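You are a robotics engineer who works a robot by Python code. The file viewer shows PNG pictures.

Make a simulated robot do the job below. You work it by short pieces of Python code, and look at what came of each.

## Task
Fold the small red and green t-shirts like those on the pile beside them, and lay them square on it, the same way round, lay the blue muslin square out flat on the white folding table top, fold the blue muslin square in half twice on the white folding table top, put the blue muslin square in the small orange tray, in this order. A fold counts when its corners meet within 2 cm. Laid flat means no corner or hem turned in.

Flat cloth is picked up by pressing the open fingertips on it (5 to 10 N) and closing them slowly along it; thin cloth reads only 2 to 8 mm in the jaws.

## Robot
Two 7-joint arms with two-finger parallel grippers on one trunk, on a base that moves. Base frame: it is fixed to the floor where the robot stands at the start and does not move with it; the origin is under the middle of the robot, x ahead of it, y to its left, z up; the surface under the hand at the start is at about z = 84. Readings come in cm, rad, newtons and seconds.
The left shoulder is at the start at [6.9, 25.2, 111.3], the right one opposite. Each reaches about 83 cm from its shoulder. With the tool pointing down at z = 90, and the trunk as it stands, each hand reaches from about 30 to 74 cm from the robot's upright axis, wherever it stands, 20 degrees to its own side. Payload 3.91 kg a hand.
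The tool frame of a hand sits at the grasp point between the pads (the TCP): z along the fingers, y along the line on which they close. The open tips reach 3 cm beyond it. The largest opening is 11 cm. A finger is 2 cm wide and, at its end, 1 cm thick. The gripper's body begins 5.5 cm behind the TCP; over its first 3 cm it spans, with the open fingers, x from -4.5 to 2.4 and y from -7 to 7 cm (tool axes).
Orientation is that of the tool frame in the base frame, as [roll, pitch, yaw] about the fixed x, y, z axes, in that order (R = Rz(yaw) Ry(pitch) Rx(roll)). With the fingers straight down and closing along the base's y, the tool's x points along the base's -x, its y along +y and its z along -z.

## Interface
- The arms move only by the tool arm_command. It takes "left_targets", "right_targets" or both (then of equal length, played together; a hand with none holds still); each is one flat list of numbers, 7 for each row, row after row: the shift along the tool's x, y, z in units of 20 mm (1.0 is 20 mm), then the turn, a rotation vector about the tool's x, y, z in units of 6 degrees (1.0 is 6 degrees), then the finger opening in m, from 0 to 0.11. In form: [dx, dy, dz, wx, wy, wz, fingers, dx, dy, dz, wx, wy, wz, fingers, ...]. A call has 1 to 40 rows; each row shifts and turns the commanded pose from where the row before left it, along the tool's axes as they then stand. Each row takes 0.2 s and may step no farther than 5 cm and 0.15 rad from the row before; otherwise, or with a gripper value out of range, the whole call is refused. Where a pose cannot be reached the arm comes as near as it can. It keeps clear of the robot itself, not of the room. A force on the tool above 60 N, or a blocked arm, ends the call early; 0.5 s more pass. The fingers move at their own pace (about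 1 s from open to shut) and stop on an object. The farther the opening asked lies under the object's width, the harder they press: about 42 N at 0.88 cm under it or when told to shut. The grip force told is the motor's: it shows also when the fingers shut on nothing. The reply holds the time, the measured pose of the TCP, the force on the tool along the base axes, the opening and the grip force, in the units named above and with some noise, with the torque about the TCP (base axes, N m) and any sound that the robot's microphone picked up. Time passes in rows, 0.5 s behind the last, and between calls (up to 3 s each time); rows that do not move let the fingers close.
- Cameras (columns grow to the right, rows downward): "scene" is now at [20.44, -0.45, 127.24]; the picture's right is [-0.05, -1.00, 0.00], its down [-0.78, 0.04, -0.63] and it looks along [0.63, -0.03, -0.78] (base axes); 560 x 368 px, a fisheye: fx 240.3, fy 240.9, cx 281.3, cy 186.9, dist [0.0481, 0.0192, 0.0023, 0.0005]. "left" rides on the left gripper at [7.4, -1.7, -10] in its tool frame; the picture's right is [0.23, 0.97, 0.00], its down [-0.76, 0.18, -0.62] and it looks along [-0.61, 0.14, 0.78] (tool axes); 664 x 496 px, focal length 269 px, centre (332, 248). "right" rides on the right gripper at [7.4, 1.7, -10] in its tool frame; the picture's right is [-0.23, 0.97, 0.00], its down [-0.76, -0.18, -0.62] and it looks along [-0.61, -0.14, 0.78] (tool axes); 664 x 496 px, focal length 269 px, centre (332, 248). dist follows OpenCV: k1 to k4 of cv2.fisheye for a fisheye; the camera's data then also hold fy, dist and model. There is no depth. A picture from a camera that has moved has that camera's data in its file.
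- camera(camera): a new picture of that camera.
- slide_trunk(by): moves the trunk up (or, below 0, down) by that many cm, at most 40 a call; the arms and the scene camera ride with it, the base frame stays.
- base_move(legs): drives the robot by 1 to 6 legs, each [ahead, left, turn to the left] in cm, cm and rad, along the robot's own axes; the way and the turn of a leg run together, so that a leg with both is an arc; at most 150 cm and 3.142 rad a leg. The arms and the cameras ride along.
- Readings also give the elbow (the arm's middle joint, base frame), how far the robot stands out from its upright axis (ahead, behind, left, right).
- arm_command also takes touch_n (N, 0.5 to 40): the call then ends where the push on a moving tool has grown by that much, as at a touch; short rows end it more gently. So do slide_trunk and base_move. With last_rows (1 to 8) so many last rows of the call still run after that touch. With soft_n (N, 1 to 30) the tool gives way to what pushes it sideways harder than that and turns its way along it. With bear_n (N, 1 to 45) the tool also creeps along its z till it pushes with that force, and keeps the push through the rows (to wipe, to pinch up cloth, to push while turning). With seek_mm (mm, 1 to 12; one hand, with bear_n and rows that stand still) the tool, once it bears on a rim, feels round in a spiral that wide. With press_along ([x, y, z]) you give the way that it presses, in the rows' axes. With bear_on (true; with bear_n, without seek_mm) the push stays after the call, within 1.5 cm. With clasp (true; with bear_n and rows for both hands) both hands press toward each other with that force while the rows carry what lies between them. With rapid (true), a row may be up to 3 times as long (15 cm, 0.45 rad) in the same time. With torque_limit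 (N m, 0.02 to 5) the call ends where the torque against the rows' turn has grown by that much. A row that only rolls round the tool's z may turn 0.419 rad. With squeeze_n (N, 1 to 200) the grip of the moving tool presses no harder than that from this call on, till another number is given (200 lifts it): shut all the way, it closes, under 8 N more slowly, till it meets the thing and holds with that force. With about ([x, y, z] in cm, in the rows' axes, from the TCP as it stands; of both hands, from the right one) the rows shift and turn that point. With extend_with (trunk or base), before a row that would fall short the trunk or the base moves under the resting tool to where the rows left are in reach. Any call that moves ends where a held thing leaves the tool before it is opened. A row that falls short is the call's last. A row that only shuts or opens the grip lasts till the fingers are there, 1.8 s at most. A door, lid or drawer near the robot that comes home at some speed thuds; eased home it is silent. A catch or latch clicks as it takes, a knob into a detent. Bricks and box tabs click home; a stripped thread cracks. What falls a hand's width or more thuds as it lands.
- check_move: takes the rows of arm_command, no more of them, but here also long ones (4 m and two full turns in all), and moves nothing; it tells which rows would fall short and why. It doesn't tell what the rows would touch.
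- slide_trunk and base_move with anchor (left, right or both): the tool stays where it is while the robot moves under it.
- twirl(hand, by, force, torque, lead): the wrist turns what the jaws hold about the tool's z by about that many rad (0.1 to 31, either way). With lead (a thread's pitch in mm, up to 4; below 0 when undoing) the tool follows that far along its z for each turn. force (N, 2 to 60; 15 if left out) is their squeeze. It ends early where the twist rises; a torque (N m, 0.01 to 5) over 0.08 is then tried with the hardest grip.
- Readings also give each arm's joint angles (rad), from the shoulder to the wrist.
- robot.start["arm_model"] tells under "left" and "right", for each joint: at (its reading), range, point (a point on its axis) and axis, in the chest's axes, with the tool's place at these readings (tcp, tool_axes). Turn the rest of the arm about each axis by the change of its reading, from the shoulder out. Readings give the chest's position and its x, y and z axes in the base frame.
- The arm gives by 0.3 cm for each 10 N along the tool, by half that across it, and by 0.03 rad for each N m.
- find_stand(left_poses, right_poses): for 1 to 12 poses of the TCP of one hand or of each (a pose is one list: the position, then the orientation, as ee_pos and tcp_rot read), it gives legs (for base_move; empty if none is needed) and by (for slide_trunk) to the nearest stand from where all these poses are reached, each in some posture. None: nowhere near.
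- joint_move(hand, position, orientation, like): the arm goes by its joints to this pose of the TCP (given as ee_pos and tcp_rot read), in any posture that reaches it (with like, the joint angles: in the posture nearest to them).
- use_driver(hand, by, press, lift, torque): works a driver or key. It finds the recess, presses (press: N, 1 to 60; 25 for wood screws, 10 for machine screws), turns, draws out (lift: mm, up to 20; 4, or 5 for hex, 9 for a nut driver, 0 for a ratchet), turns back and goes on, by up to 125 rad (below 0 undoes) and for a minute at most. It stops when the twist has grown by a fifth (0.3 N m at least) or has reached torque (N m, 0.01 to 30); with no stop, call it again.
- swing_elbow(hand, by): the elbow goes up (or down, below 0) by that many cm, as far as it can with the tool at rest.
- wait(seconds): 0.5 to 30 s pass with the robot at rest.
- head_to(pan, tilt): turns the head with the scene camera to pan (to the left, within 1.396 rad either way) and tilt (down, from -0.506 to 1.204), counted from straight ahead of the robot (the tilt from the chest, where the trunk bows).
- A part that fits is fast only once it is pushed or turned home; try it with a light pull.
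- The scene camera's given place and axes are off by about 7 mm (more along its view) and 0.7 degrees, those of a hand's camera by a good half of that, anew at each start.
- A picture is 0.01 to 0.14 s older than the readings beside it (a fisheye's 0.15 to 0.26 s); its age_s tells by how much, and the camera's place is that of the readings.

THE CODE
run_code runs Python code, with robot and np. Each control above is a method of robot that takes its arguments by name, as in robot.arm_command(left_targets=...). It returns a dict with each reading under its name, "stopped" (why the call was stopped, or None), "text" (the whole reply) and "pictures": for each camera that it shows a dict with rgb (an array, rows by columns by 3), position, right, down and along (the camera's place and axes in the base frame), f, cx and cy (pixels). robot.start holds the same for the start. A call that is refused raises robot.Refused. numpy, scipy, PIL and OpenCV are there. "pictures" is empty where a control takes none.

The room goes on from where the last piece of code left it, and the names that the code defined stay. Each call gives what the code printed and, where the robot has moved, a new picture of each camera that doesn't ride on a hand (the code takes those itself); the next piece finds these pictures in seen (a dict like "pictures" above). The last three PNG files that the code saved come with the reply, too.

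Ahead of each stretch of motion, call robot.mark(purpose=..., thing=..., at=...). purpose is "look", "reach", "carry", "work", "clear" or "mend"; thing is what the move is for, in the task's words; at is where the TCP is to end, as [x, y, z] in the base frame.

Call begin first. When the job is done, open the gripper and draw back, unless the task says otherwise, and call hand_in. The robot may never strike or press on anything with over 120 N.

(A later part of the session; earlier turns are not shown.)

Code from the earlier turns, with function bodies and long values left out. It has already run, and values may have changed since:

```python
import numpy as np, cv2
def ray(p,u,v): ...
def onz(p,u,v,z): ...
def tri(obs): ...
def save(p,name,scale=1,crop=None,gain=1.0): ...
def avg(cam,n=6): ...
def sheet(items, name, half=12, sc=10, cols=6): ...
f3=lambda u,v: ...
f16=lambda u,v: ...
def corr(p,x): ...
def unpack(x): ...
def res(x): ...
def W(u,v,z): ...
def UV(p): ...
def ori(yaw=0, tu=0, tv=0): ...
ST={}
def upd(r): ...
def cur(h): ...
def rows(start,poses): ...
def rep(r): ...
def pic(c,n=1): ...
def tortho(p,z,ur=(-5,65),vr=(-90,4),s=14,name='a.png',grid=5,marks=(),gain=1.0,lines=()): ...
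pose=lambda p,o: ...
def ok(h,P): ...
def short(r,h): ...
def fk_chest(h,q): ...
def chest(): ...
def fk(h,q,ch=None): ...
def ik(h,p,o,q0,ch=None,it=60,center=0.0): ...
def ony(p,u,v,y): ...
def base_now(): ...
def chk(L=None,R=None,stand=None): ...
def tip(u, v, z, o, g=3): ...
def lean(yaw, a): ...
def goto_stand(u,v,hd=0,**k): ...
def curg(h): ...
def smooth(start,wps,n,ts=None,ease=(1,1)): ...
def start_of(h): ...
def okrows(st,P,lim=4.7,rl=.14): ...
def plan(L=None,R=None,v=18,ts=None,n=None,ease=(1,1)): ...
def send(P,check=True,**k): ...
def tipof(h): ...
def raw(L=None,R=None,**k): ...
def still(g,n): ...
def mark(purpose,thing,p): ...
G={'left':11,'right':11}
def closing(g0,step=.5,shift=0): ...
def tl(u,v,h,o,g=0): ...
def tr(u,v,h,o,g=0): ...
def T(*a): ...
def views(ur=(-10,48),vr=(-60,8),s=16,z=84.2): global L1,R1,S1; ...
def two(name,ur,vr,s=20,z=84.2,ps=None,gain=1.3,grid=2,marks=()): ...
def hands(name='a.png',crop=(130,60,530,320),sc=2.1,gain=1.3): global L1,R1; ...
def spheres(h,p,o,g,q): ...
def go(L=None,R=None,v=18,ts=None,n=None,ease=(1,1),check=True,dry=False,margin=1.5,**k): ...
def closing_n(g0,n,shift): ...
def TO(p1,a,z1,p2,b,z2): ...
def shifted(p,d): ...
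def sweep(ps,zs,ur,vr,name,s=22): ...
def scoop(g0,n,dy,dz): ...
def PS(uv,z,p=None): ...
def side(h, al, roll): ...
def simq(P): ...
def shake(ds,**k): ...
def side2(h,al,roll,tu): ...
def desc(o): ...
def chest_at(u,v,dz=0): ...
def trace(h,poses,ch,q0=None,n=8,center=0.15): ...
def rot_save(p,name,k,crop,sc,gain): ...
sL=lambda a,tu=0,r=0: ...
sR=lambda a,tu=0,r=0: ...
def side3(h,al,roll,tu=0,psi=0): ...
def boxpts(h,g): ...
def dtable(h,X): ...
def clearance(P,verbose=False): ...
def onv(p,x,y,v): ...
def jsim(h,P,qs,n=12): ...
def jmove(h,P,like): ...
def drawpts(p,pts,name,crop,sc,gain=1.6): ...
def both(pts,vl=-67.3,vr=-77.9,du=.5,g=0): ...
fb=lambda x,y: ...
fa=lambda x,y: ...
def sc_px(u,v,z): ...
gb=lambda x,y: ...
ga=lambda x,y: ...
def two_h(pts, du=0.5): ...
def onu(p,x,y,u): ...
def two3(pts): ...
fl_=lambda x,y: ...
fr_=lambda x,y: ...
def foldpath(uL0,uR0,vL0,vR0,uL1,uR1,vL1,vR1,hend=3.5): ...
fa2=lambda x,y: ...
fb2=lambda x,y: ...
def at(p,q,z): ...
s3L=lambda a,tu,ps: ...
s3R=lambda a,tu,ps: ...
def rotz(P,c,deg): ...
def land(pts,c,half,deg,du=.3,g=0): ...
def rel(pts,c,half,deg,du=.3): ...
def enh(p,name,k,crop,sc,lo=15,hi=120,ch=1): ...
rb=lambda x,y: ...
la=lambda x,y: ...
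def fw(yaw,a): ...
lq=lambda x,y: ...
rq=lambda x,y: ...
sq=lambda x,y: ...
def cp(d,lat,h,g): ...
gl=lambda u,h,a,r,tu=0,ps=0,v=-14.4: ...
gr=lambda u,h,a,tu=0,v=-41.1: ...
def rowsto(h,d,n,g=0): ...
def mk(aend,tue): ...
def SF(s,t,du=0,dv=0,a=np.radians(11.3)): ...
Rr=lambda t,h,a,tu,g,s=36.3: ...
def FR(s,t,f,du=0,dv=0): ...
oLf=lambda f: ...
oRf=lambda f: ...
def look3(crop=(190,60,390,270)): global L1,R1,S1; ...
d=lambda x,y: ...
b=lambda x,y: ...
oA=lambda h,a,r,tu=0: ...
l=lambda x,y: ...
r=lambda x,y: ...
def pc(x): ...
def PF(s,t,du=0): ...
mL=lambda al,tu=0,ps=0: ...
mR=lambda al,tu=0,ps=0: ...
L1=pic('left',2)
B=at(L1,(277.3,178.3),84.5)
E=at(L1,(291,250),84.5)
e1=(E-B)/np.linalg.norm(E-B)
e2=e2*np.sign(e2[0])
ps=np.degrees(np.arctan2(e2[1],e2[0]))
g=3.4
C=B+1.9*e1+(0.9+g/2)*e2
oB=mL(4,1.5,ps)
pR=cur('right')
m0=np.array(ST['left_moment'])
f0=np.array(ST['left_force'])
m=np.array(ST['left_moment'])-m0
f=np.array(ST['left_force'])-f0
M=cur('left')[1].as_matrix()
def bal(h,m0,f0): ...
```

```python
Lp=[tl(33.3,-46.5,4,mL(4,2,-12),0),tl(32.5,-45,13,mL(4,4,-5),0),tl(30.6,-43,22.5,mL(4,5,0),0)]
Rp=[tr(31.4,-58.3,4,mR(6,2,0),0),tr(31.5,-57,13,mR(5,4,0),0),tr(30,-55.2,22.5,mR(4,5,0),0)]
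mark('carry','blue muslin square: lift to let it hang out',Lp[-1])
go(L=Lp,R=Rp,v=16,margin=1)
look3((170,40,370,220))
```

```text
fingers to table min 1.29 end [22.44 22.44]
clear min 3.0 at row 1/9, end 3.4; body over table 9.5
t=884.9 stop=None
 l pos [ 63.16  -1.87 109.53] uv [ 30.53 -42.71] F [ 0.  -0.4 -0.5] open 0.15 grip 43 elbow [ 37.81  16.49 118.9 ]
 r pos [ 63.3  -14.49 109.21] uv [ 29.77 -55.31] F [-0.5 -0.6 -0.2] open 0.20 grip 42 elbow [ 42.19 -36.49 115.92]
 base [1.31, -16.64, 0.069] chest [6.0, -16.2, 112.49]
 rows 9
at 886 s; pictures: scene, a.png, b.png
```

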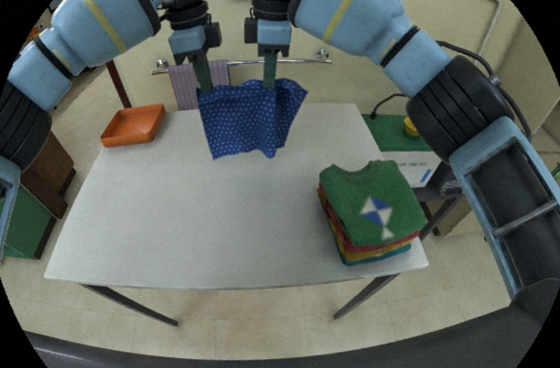

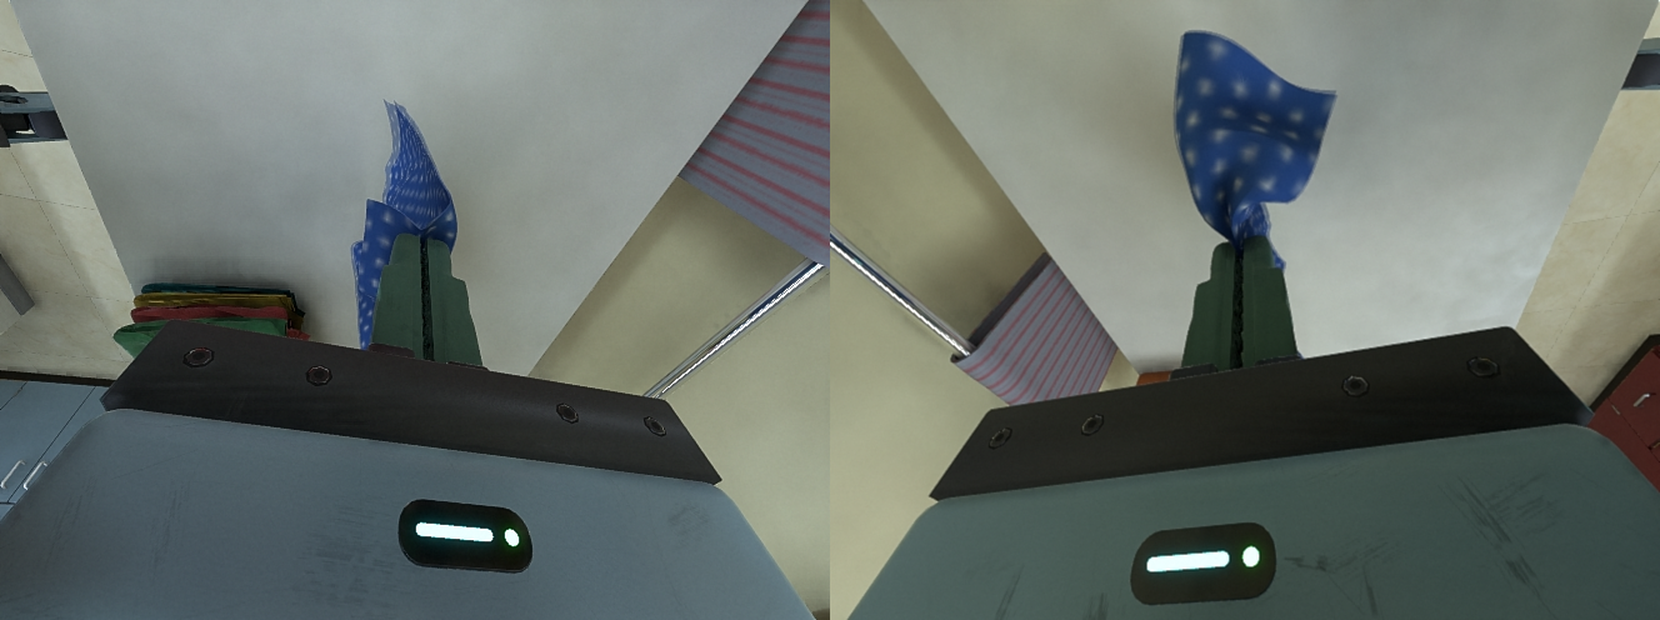

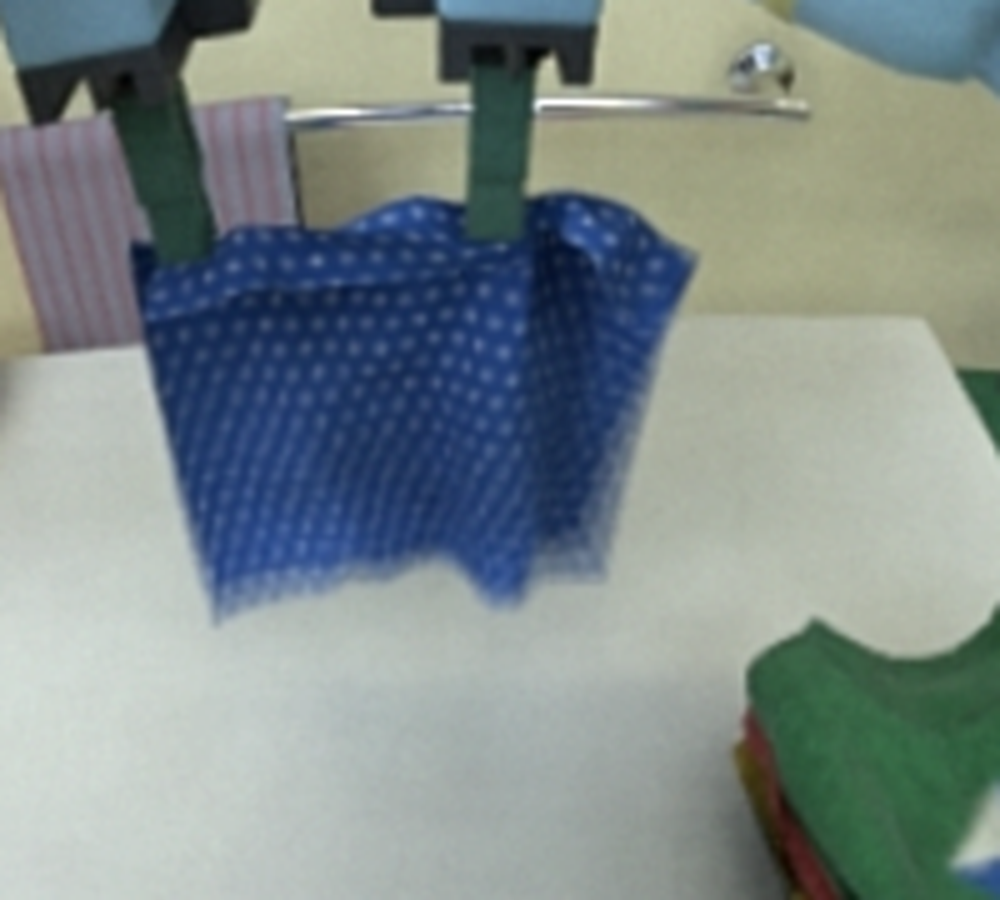

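```python
mark('carry','blue muslin square: lay it out flat',tl(8.6,-22,1,mL(4,15,0),0))
goto_stand(-36.6,-32)
print(tipof('left'),tipof('right'))
vL=tipof('left')[1]
pp=[(31,21.5,18,-1.5),(31.5,18.5,28,-2.5),(27,14.5,38,-3),(20,10,45,-3),(13.5,7,45,-3),(9,5.6,40,-3)]
Lp=[tl(u+.6,vL+dv,h,mL(4,t,0),0) for u,h,t,dv in pp];Rp=[tr(u,vL-12.3+dv,h,mR(3,t,0),0) for u,h,t,dv in pp]
go(L=Lp,R=Rp,v=14,margin=1)
views(ur=(-4,44),vr=(-56,-8),s=19)
```

```text
t=888.5 stop=None
 l pos [ 57.4   18.86 109.44] uv [ 26.25 -21.63] F [-0.1 -0.5 -0.4] open 0.15 grip 42 elbow [ 32.08  37.31 118.9 ]
 r pos [ 57.55   6.2  109.25] uv [ 25.5  -34.27] F [ 0.  -0.6 -0.1] open 0.20 grip 41 elbow [ 36.5  -15.79 115.92]
 base [-4.95, 4.41, 0.066] chest [0.24, 4.61, 112.51]
stand [-36.97 -31.62] -0.288478552136567
[ 26.48 -21.84 106.46] [ 25.76 -34.06 106.27]
fingers to table min 5.00 end [5.   5.02]
clear min 3.0 at row 3/16, end 3.9; body over table 7.6
t=892.4 stop=None
 l pos [39.1  14.48 92.44] uv [  7.69 -24.7 ] F [ 0.3 -1.4 -1.1] open 0.15 grip 42 elbow [ 29.81  45.51 109.12]
 r pos [39.33  1.85 91.65] uv [  7.02 -37.31] F [-0.1 -0.4 -0.2] open 0.20 grip 41 elbow [ 33.8 -29.6 100.3]
 base [-4.95, 4.43, 0.066] chest [0.25, 4.59, 112.48]
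 rows 16
at 892 s; pictures: scene, d.png, a.png
```

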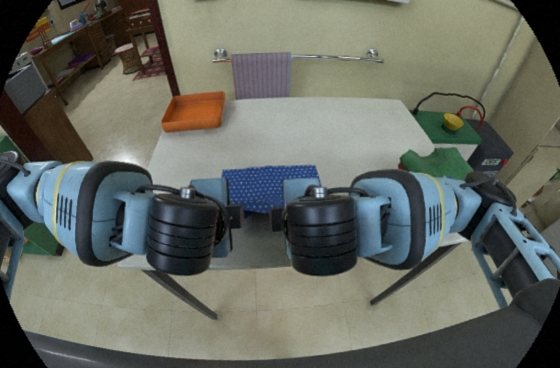

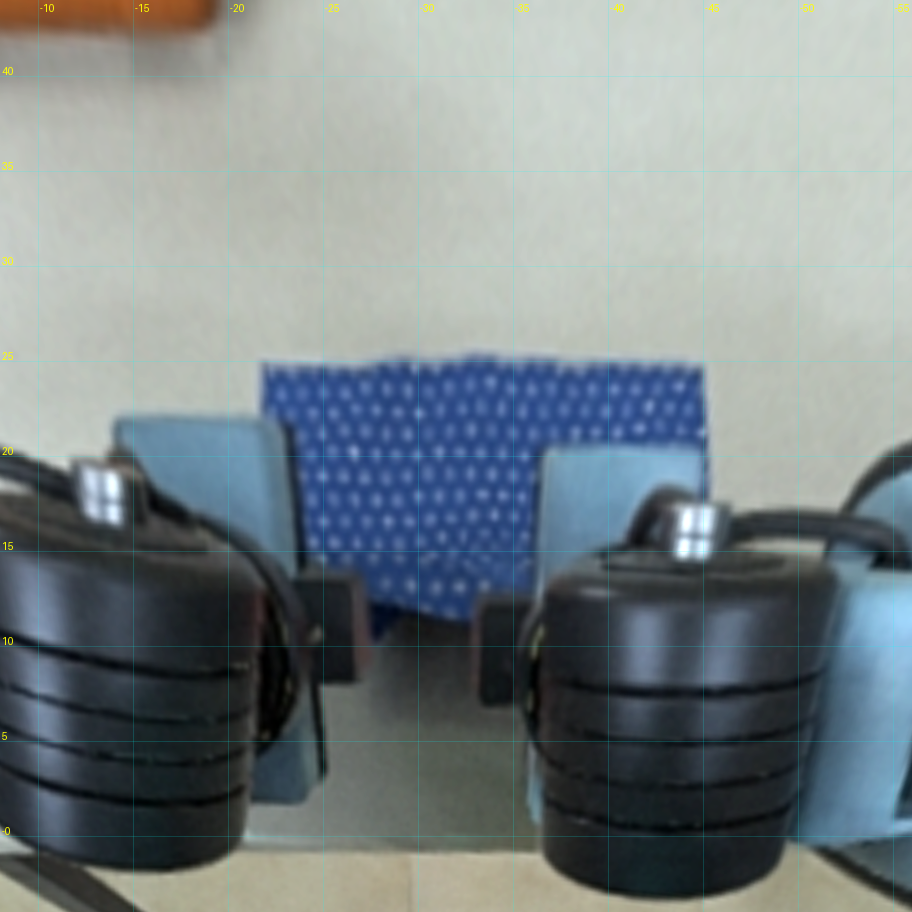

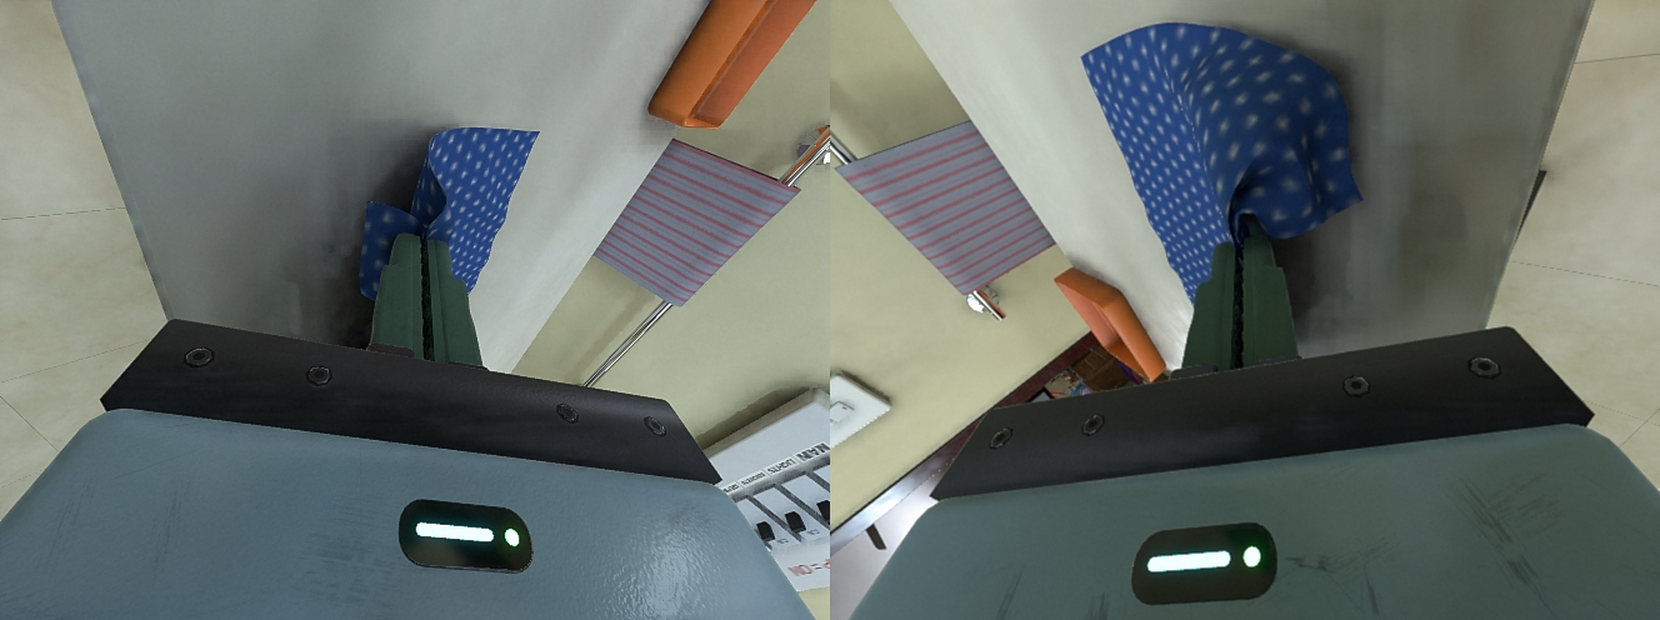

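```python
vL=tipof('left')[1];vR=tipof('right')[1];print(vL,vR)
pp=[(7.8,3.6,22,.6),(6.9,1.7,9,1.4),(6.8,.75,3,1.8)]
go(L=[tl(u+.6,vL+dv,h,mL(4,t,0),0) for u,h,t,dv in pp],R=[tr(u,vR+dv,h,mR(3,t,0),0) for u,h,t,dv in pp],n=7,margin=1)
vL+=1.8;vR+=1.8
Lp=[tl(7.0,vL,.7,mL(4,2,0),2),tl(6.5,vL,.7,mL(4,2,0),4.2),tl(6.5,vL+.6,3.5,mL(7,2,0),4.2),tl(7,vL+3.5,9,mL(16,2,0),3)]
Rp=[tr(6.4,vR,.7,mR(3,2,0),2),tr(5.9,vR,.7,mR(3,2,0),4.2),tr(5.9,vR-.8,3.5,mR(7,2,0),4.2),tr(6.5,vR-6,9,mR(16,2,0),3)]
mark('clear','blue muslin square',Lp[-1])
go(L=Lp[:2],R=Rp[:2],n=5,margin=1)
go(L=Lp[2:],R=Rp[2:],n=5,margin=1)
views(ur=(-4,36),vr=(-54,-10),s=22,z=83.9)
```

```text
-24.900592408412614 -37.1469244462832
fingers to table min 0.73 end [0.73 0.75]
clear min 3.8 at row 2/7, end 3.8; body over table 8.0
t=894.3 stop=None
 l pos [38.51 16.3  88.2 ] uv [  7.23 -22.84] F [-0.1 -1.2 -0.4] open 0.15 grip 42 elbow [ 28.59  47.21 107.68]
 r pos [38.81  3.6  87.63] uv [  6.62 -35.53] F [0.  0.2 0.4] open 0.20 grip 40 elbow [ 34.2  -27.3   99.78]
 base [-4.95, 4.43, 0.066] chest [0.24, 4.59, 112.52]
 rows 7
fingers to table min 0.62 end [0.62 0.64]
clear min 3.8 at row 3/5, end 3.8; body over table 8.8
t=895.6 stop=None
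 l pos [37.76 16.19 88.2 ] uv [  6.47 -22.9 ] F [ 0.1 -0.5 -0.1] open 4.20 grip 0 elbow [ 28.71  47.09 107.71]
 r pos [38.05  3.61 87.45] uv [  5.87 -35.47] F [ 0.1 -0.7 -0.1] open 4.20 grip 0 elbow [ 34.08 -27.39  99.5 ]
 base [-4.95, 4.43, 0.066] chest [0.24, 4.59, 112.52]
 rows 5
fingers to table min 1.69 end [8.74 8.74]
clear min 4.7 at row 1/5, end 18.1; body over table 9.7
t=897.4 stop=None
 l pos [37.83 20.31 96.44] uv [  6.83 -18.79] F [ 0.2 -0.5 -0.3] open 2.90 grip 0 elbow [ 24.11  53.29 110.29]
 r pos [38.98 -3.01 95.69] uv [  6.33 -42.14] F [ 0.  -0.7  0. ] open 2.90 grip 0 elbow [ 31.7  -35.89 102.1 ]
 base [-4.95, 4.42, 0.066] chest [0.23, 4.58, 112.55]
 rows 5
at 897 s; pictures: scene, d.png, a.png
```

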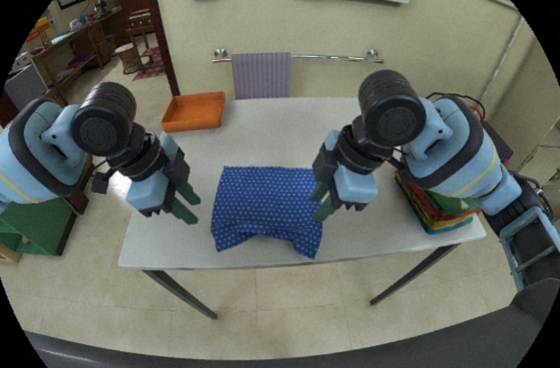

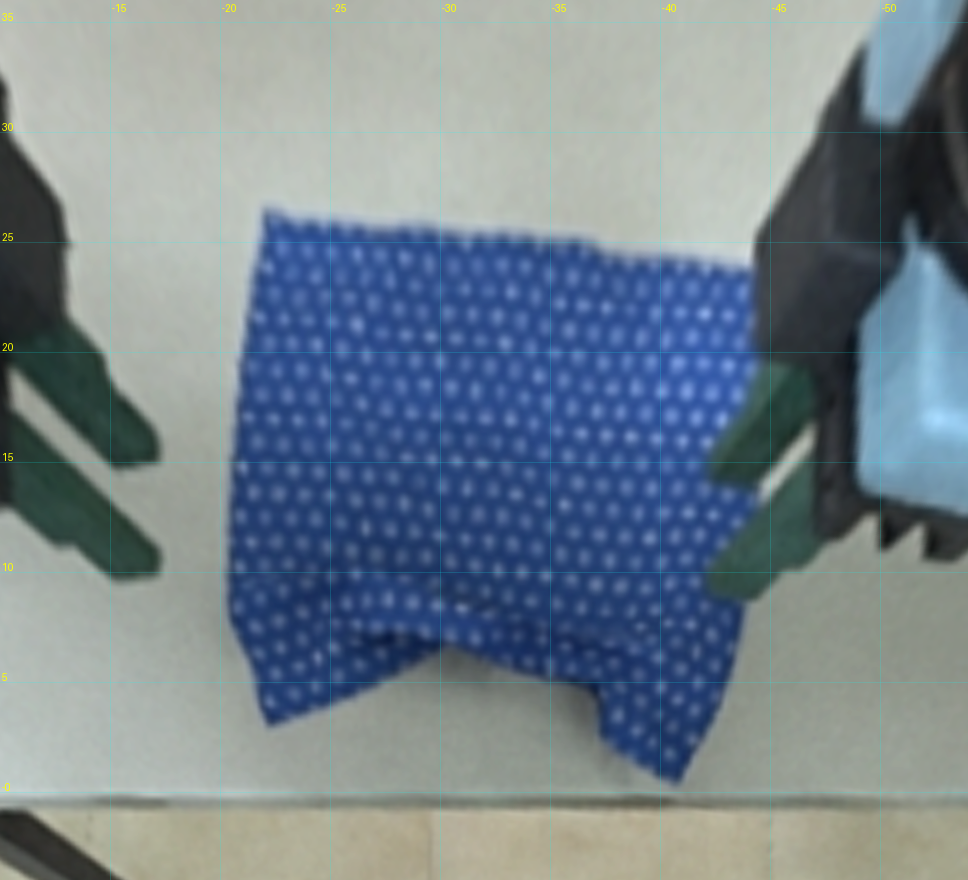

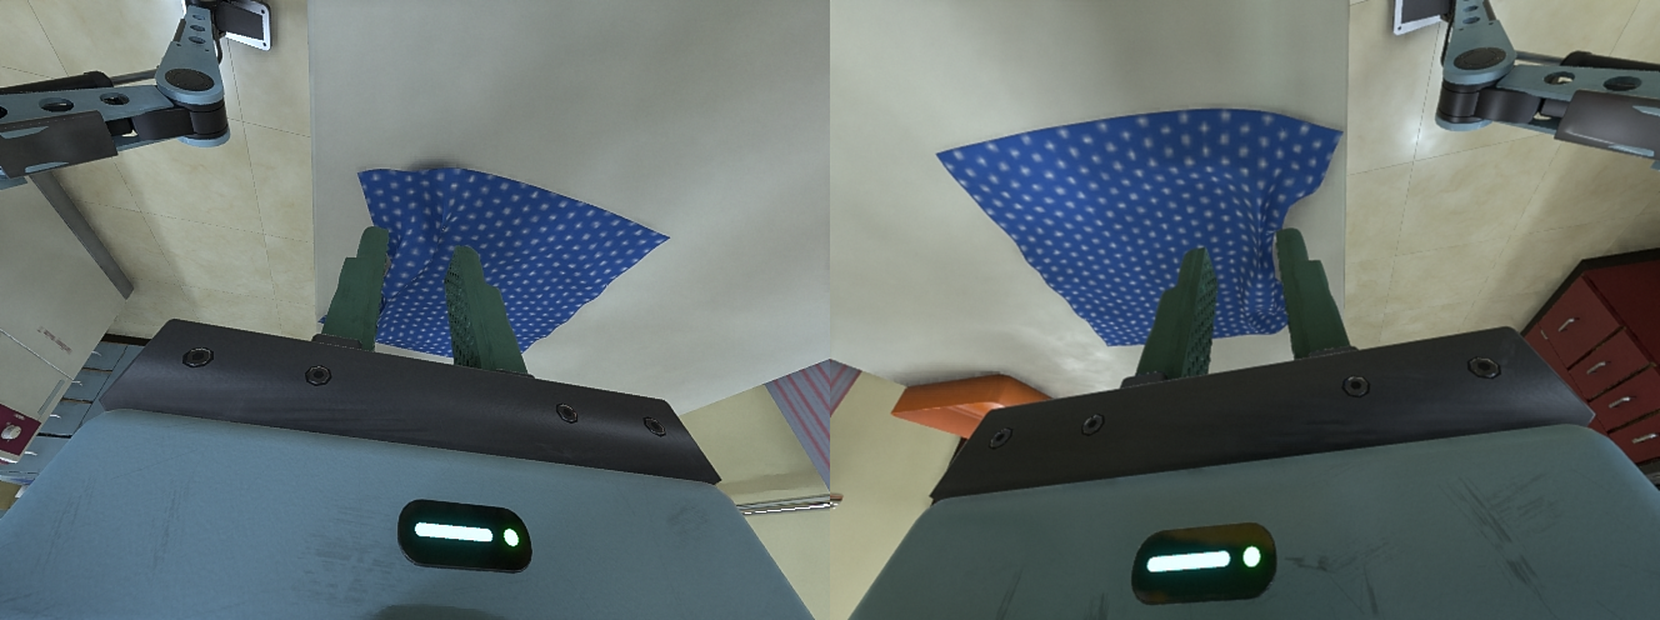

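```python
Lp=[tl(6.6,-21.5,6.5,side3('left',17,-135,0,0),1.2),tl(6.1,-23.6,3.2,sL(18,0,-178),0),tl(6.1,-23.7,.75,sL(18,0,-178),0)]
Rp=[tr(4.6,-40.8,6.5,side3('right',17,-135,0,0),1.2),tr(3.1,-39.9,3.2,sR(18,0,-178),0),tr(3.1,-39.8,.75,sR(18,0,-178),0)]
mark('work','blue muslin square: smooth it flat',Lp[-1])
go(L=Lp,R=Rp,v=14,margin=1)
raw(L=still(0,4)+rowsto('left',(-.5,2.3),5)+still(0,1),R=still(0,4)+rowsto('right',(-.35,-1.6),5)+still(0,1),bear_n=3)
print(tipof('left'),tipof('right'))
views(ur=(-4,36),vr=(-54,-10),s=22,z=83.9)
```

```text
fingers to table min 0.53 end [0.53 0.53]
clear min 7.8 at row 14/14, end 7.8; body over table 6.7
t=900.7 stop=None
 l pos [37.33 16.32 88.08] uv [  6.05 -22.74] F [ 0.1 -0.3 -0.4] open 0.00 grip 32 elbow [ 25.71  50.78 105.59]
 r pos [35.67 -1.92 87.41] uv [  3.1  -40.81] F [ 0.  -0.5  0. ] open 0.00 grip 32 elbow [ 29.61 -37.09  98.51]
 base [-4.95, 4.43, 0.066] chest [0.24, 4.58, 112.49]
 rows 14
t=903.0 stop=None
 l pos [36.74 18.18 87.64] uv [  5.6  -20.84] F [ 0.1 -2.1  6.5] open 0.00 grip 32 elbow [ 24.19  52.41 105.39]
 r pos [35.42 -3.33 87.09] uv [  2.75 -42.2 ] F [0.3 1.  4.5] open 0.00 grip 32 elbow [ 28.6  -38.51  98.5 ]
 base [-4.95, 4.43, 0.066] chest [0.2, 4.57, 112.49]
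 tips [  5.6  -21.77  84.79] [  2.77 -41.26  84.24]
[  5.6  -21.77  84.79] [  2.77 -41.26  84.24]
at 903 s; pictures: scene, d.png, a.png
```

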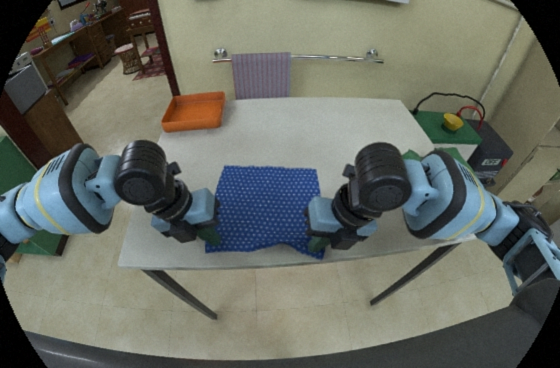

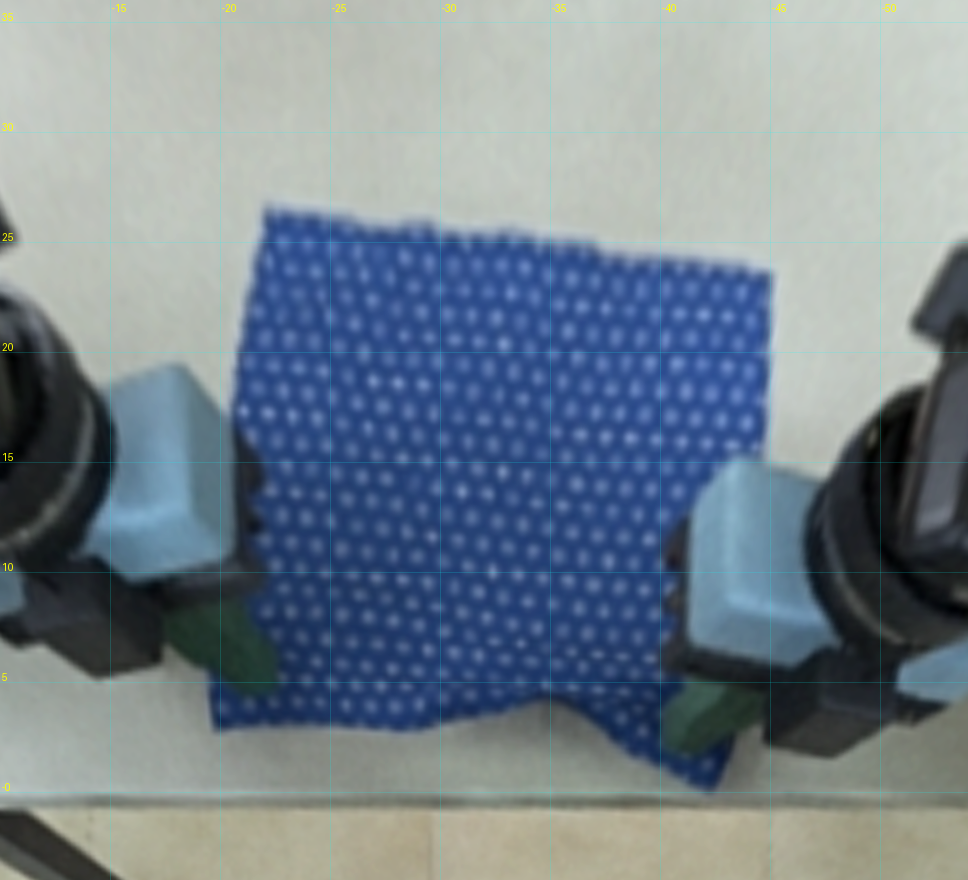

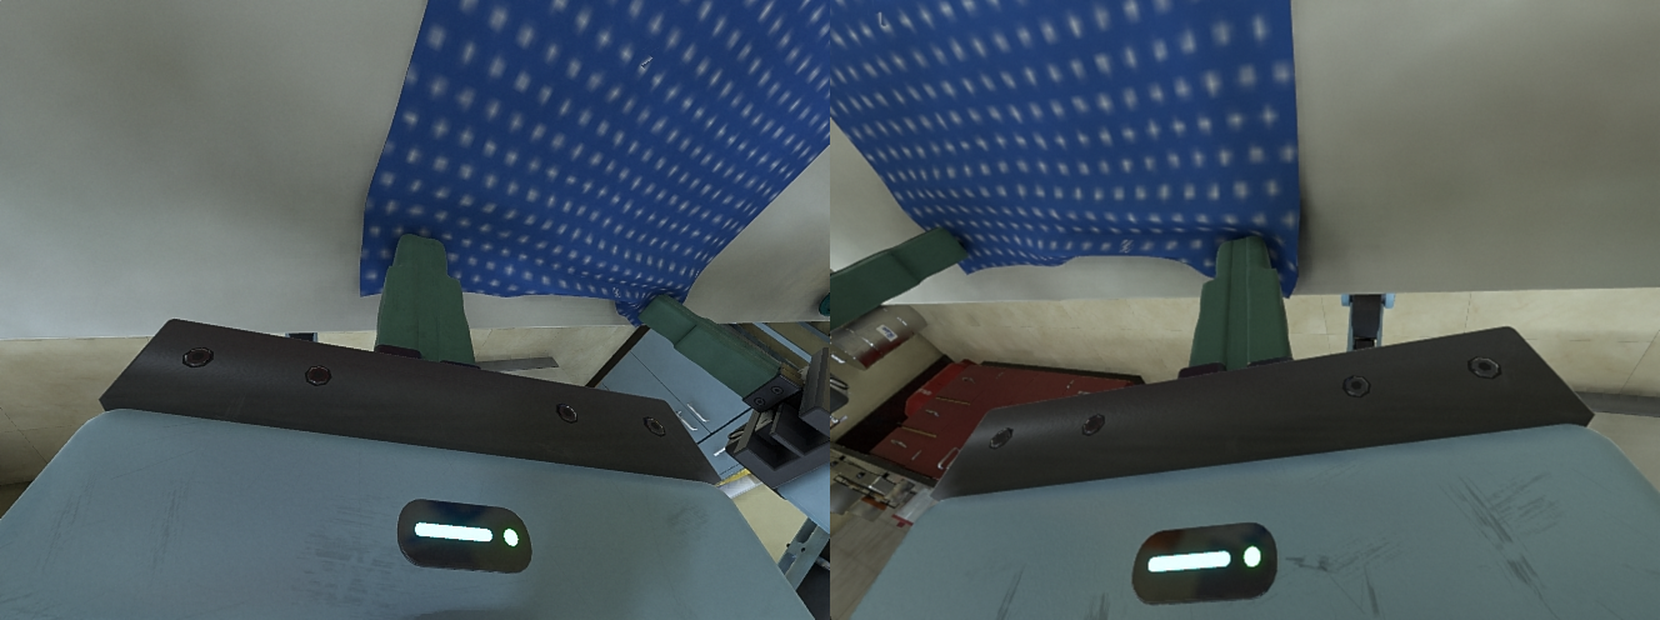

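```python
go(R=[tr(2.5,-42.4,.42,side3('right',18,-178,0,-14),0)],n=5,margin=.5)
Lp=[tl(5.7,-21.6,2.6,sL(19,0,-178),0),tl(8.2,-19.5,6.5,sL(27,0,-178),0)]
Rp=[tr(2.7,-42.5,2.6,side3('right',19,-178,0,-12),0),tr(6,-44.5,6.5,side3('right',27,-178,0,0),0)]
mark('clear','blue muslin square',Lp[-1])
go(L=Lp,R=Rp,n=5,margin=.5)
views(ur=(-4,36),vr=(-54,-10),s=22,z=83.9)
```

```text
fingers to table min 0.20 end [0.2]
clear min 11.4 at row 1/5, end 12.4; body over table 6.4
t=904.5 stop=None
 l pos [36.73 18.17 87.64] uv [  5.58 -20.85] F [-0.1 -2.9  6.2] open 0.00 grip 33 elbow [ 24.19  52.41 105.39]
 r pos [35.5  -4.35 87.09] uv [  2.76 -43.22] F [-0.1  2.9  4.4] open 0.00 grip 32 elbow [ 28.59 -39.01  99.09]
 base [-4.95, 4.43, 0.066] chest [0.19, 4.6, 112.5]
 rows 5
fingers to table min 0.99 end [6.13 6.13]
clear min 12.5 at row 1/5, end 20.4; body over table 7.1
t=906.5 stop=None
 l pos [39.14 21.15 93.35] uv [  8.2  -18.05] F [ 0.3 -0.3 -0.3] open 0.00 grip 33 elbow [ 21.6   55.21 106.9 ]
 r pos [38.92 -6.72 92.77] uv [  6.   -45.83] F [ 0.1 -0.5 -0.1] open 0.00 grip 33 elbow [ 26.99 -42.   101.01]
 base [-4.95, 4.43, 0.066] chest [0.25, 4.59, 112.49]
 rows 5
at 907 s; pictures: scene, d.png, a.png
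```

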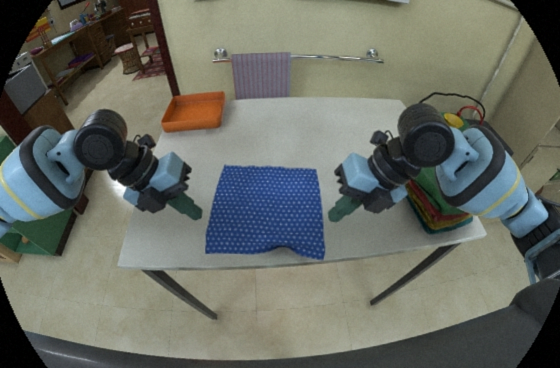

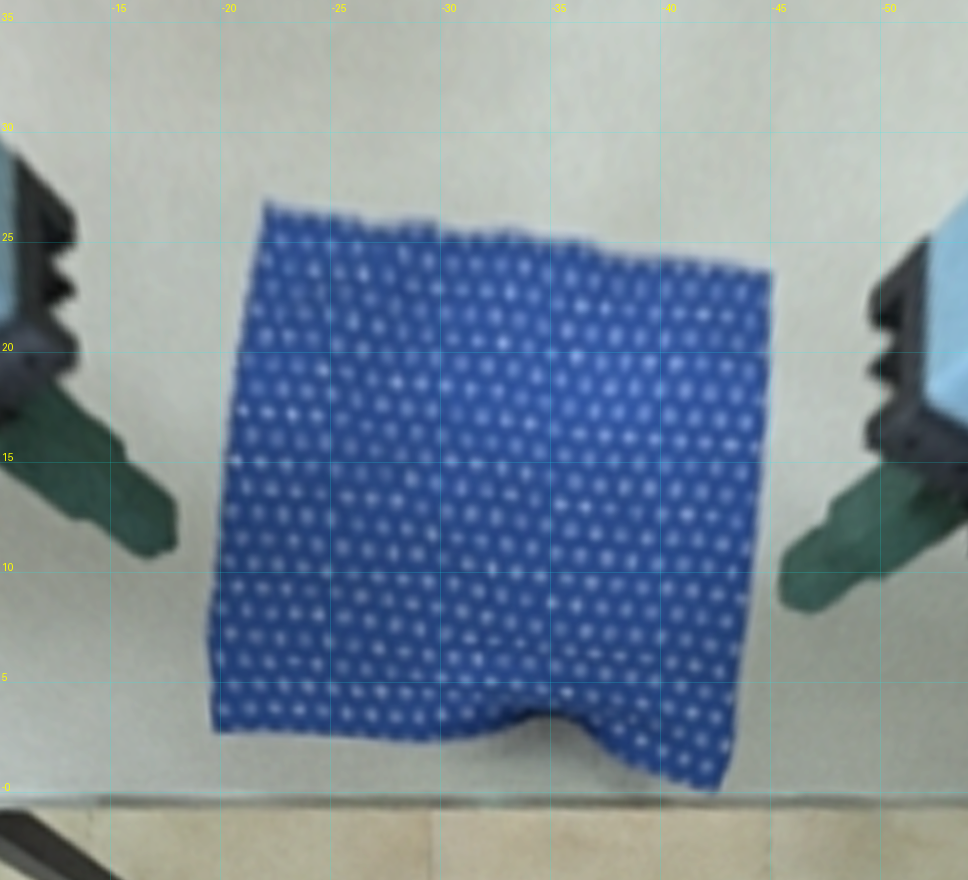

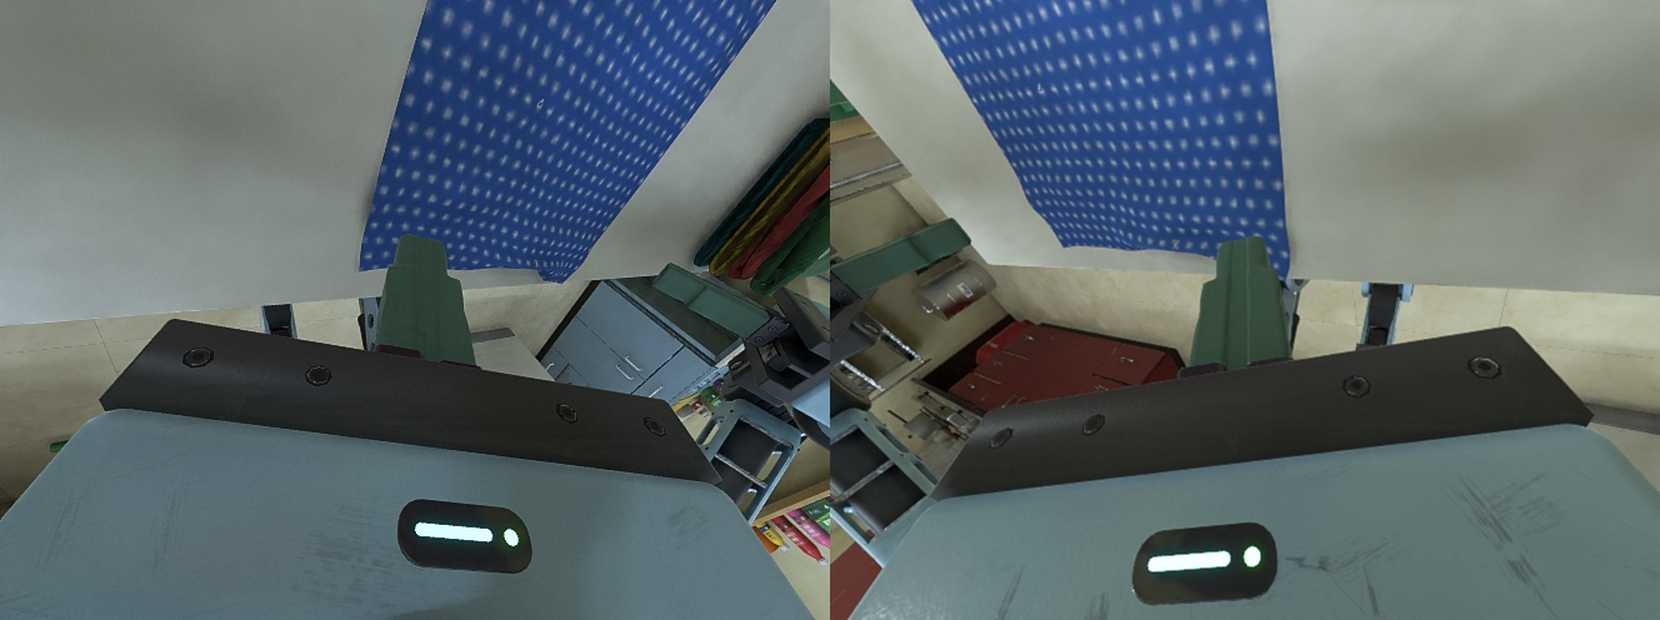

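```python
S1=pic('scene',8);L1=pic('left',4);R1=pic('right',4)
rot_save(L1,'a.png',0,(380,170,480,240),12,2.0);rot_save(R1,'b.png',0,(210,160,330,230),11,2.0);rot_save(S1,'d.png',0,(250,225,335,275),14,1.5)
```

```text
at 907 s; pictures: a.png, b.png, d.png
```

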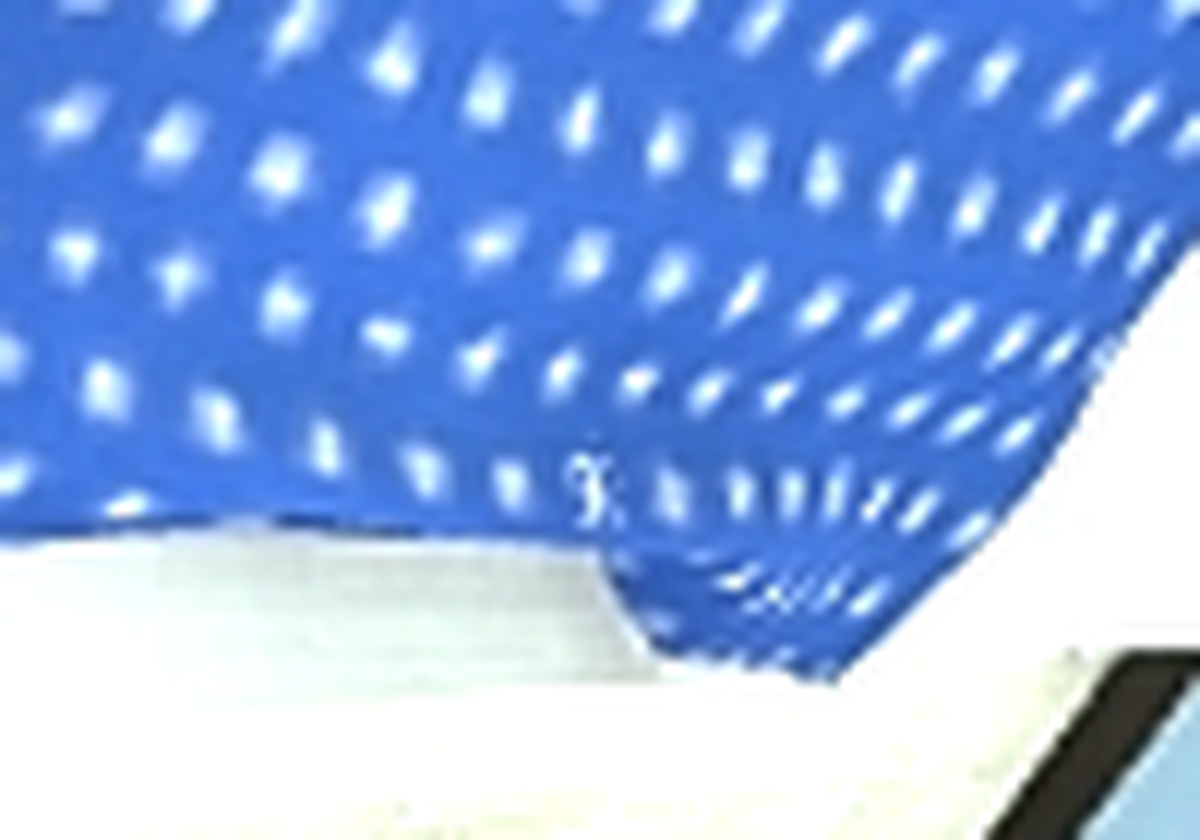

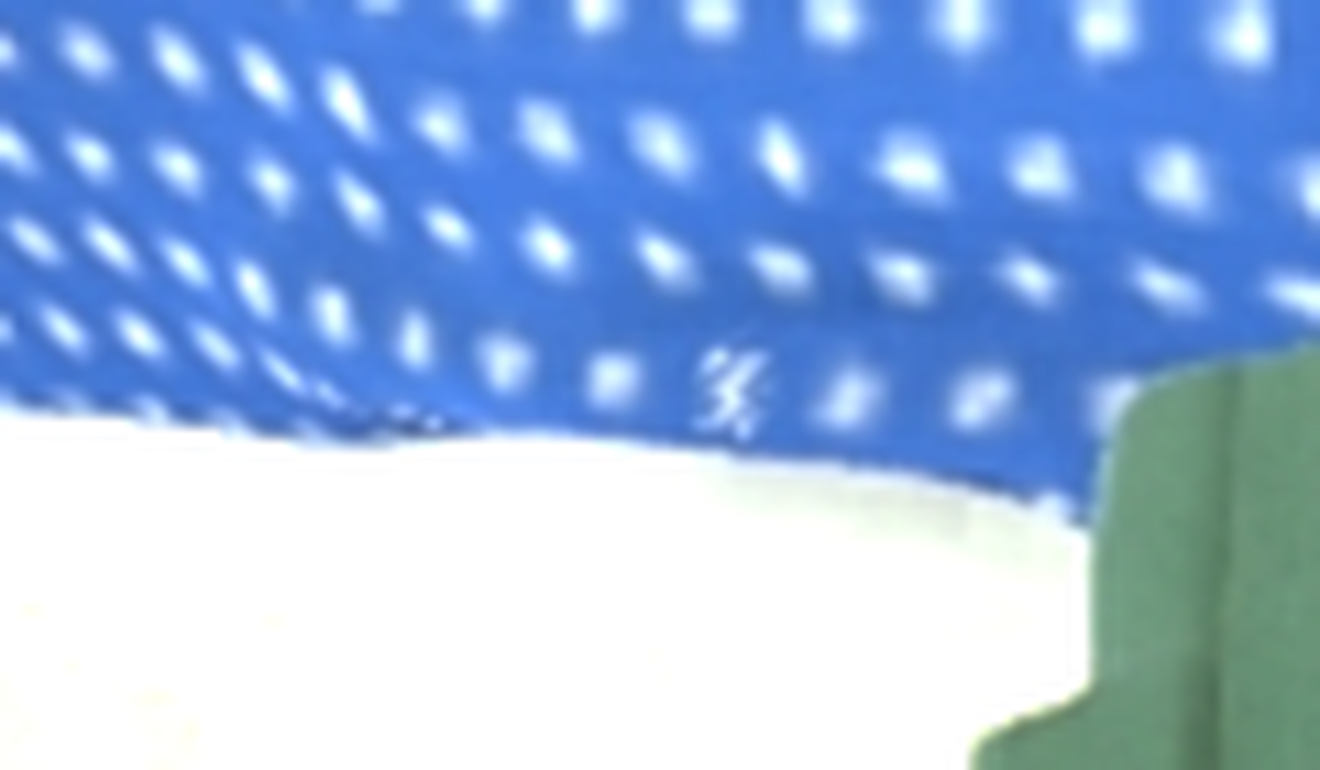

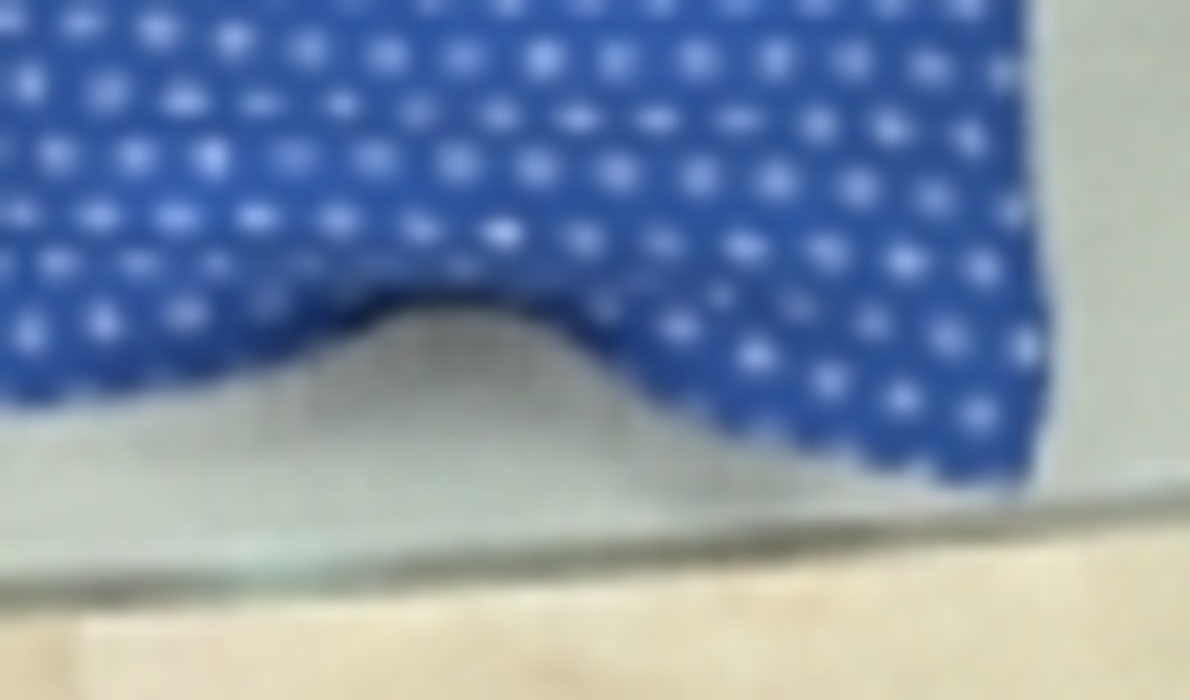

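```python
oL0=lambda a,ps:side3('left',a,-178,0,ps);oR0=lambda a,ps:side3('right',a,-178,0,-ps)
Lp=[tl(17,-23.5,5.5,oL0(22,-4),0),tl(21.6,-26.0,2.8,oL0(18,-6.5),0),tl(21.9,-26.1,.6,oL0(18,-6.5),0)]
Rp=[tr(15,-42,5.5,oR0(22,-4),0),tr(19.3,-40.8,2.8,oR0(18,-6.5),0),tr(19.6,-40.7,.6,oR0(18,-6.5),0)]
mark('mend','blue muslin square: draw the curled hem out',Lp[-1])
go(L=Lp,R=Rp,v=16,margin=1)
go(L=[tl(21.9,-26.1,.36,oL0(18,-6.5),0),tl(26.3,-25.2,.36,oL0(18,0),0)],R=[tr(19.6,-40.7,.44,oR0(18,-6.5),0),tr(25.7,-40.05,.44,oR0(18,0),0)],n=8,margin=1)
print(tipof('left'),tipof('right'))
views(ur=(-4,36),vr=(-54,-10),s=22,z=83.9)
```

```text
fingers to table min 0.38 end [0.38 0.38]
clear min 6.4 at row 8/8, end 6.4; body over table 6.6
t=908.7 stop=None
 l pos [53.37 15.01 87.96] uv [ 21.96 -25.18] F [-0.1 -0.5 -0.2] open 0.00 grip 32 elbow [ 30.91  41.9  105.8 ]
 r pos [51.95 -1.54 87.17] uv [ 19.37 -41.59] F [ 0.  -0.8  0. ] open 0.00 grip 33 elbow [ 33.21 -31.6  100.79]
 base [-4.95, 4.43, 0.066] chest [0.23, 4.58, 112.56]
 rows 8
fingers to table min 0.14 end [0.14 0.22]
clear min 6.4 at row 2/8, end 6.5; body over table 6.4
t=910.7 stop=None
 l pos [57.71 16.18 87.82] uv [ 26.37 -24.32] F [-0.5 -0.8  1.6] open 0.00 grip 32 elbow [ 31.9   39.5  106.29]
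 r pos [58.26 -0.52 87.09] uv [ 25.73 -41.02] F [-0.2 -0.8 -0.3] open 0.00 grip 33 elbow [ 35.2  -26.19 102.31]
 base [-4.95, 4.43, 0.066] chest [0.22, 4.58, 112.52]
 rows 8
[ 26.36 -25.25  84.97] [ 25.72 -40.07  84.24]
at 911 s; pictures: scene, d.png, a.png
```

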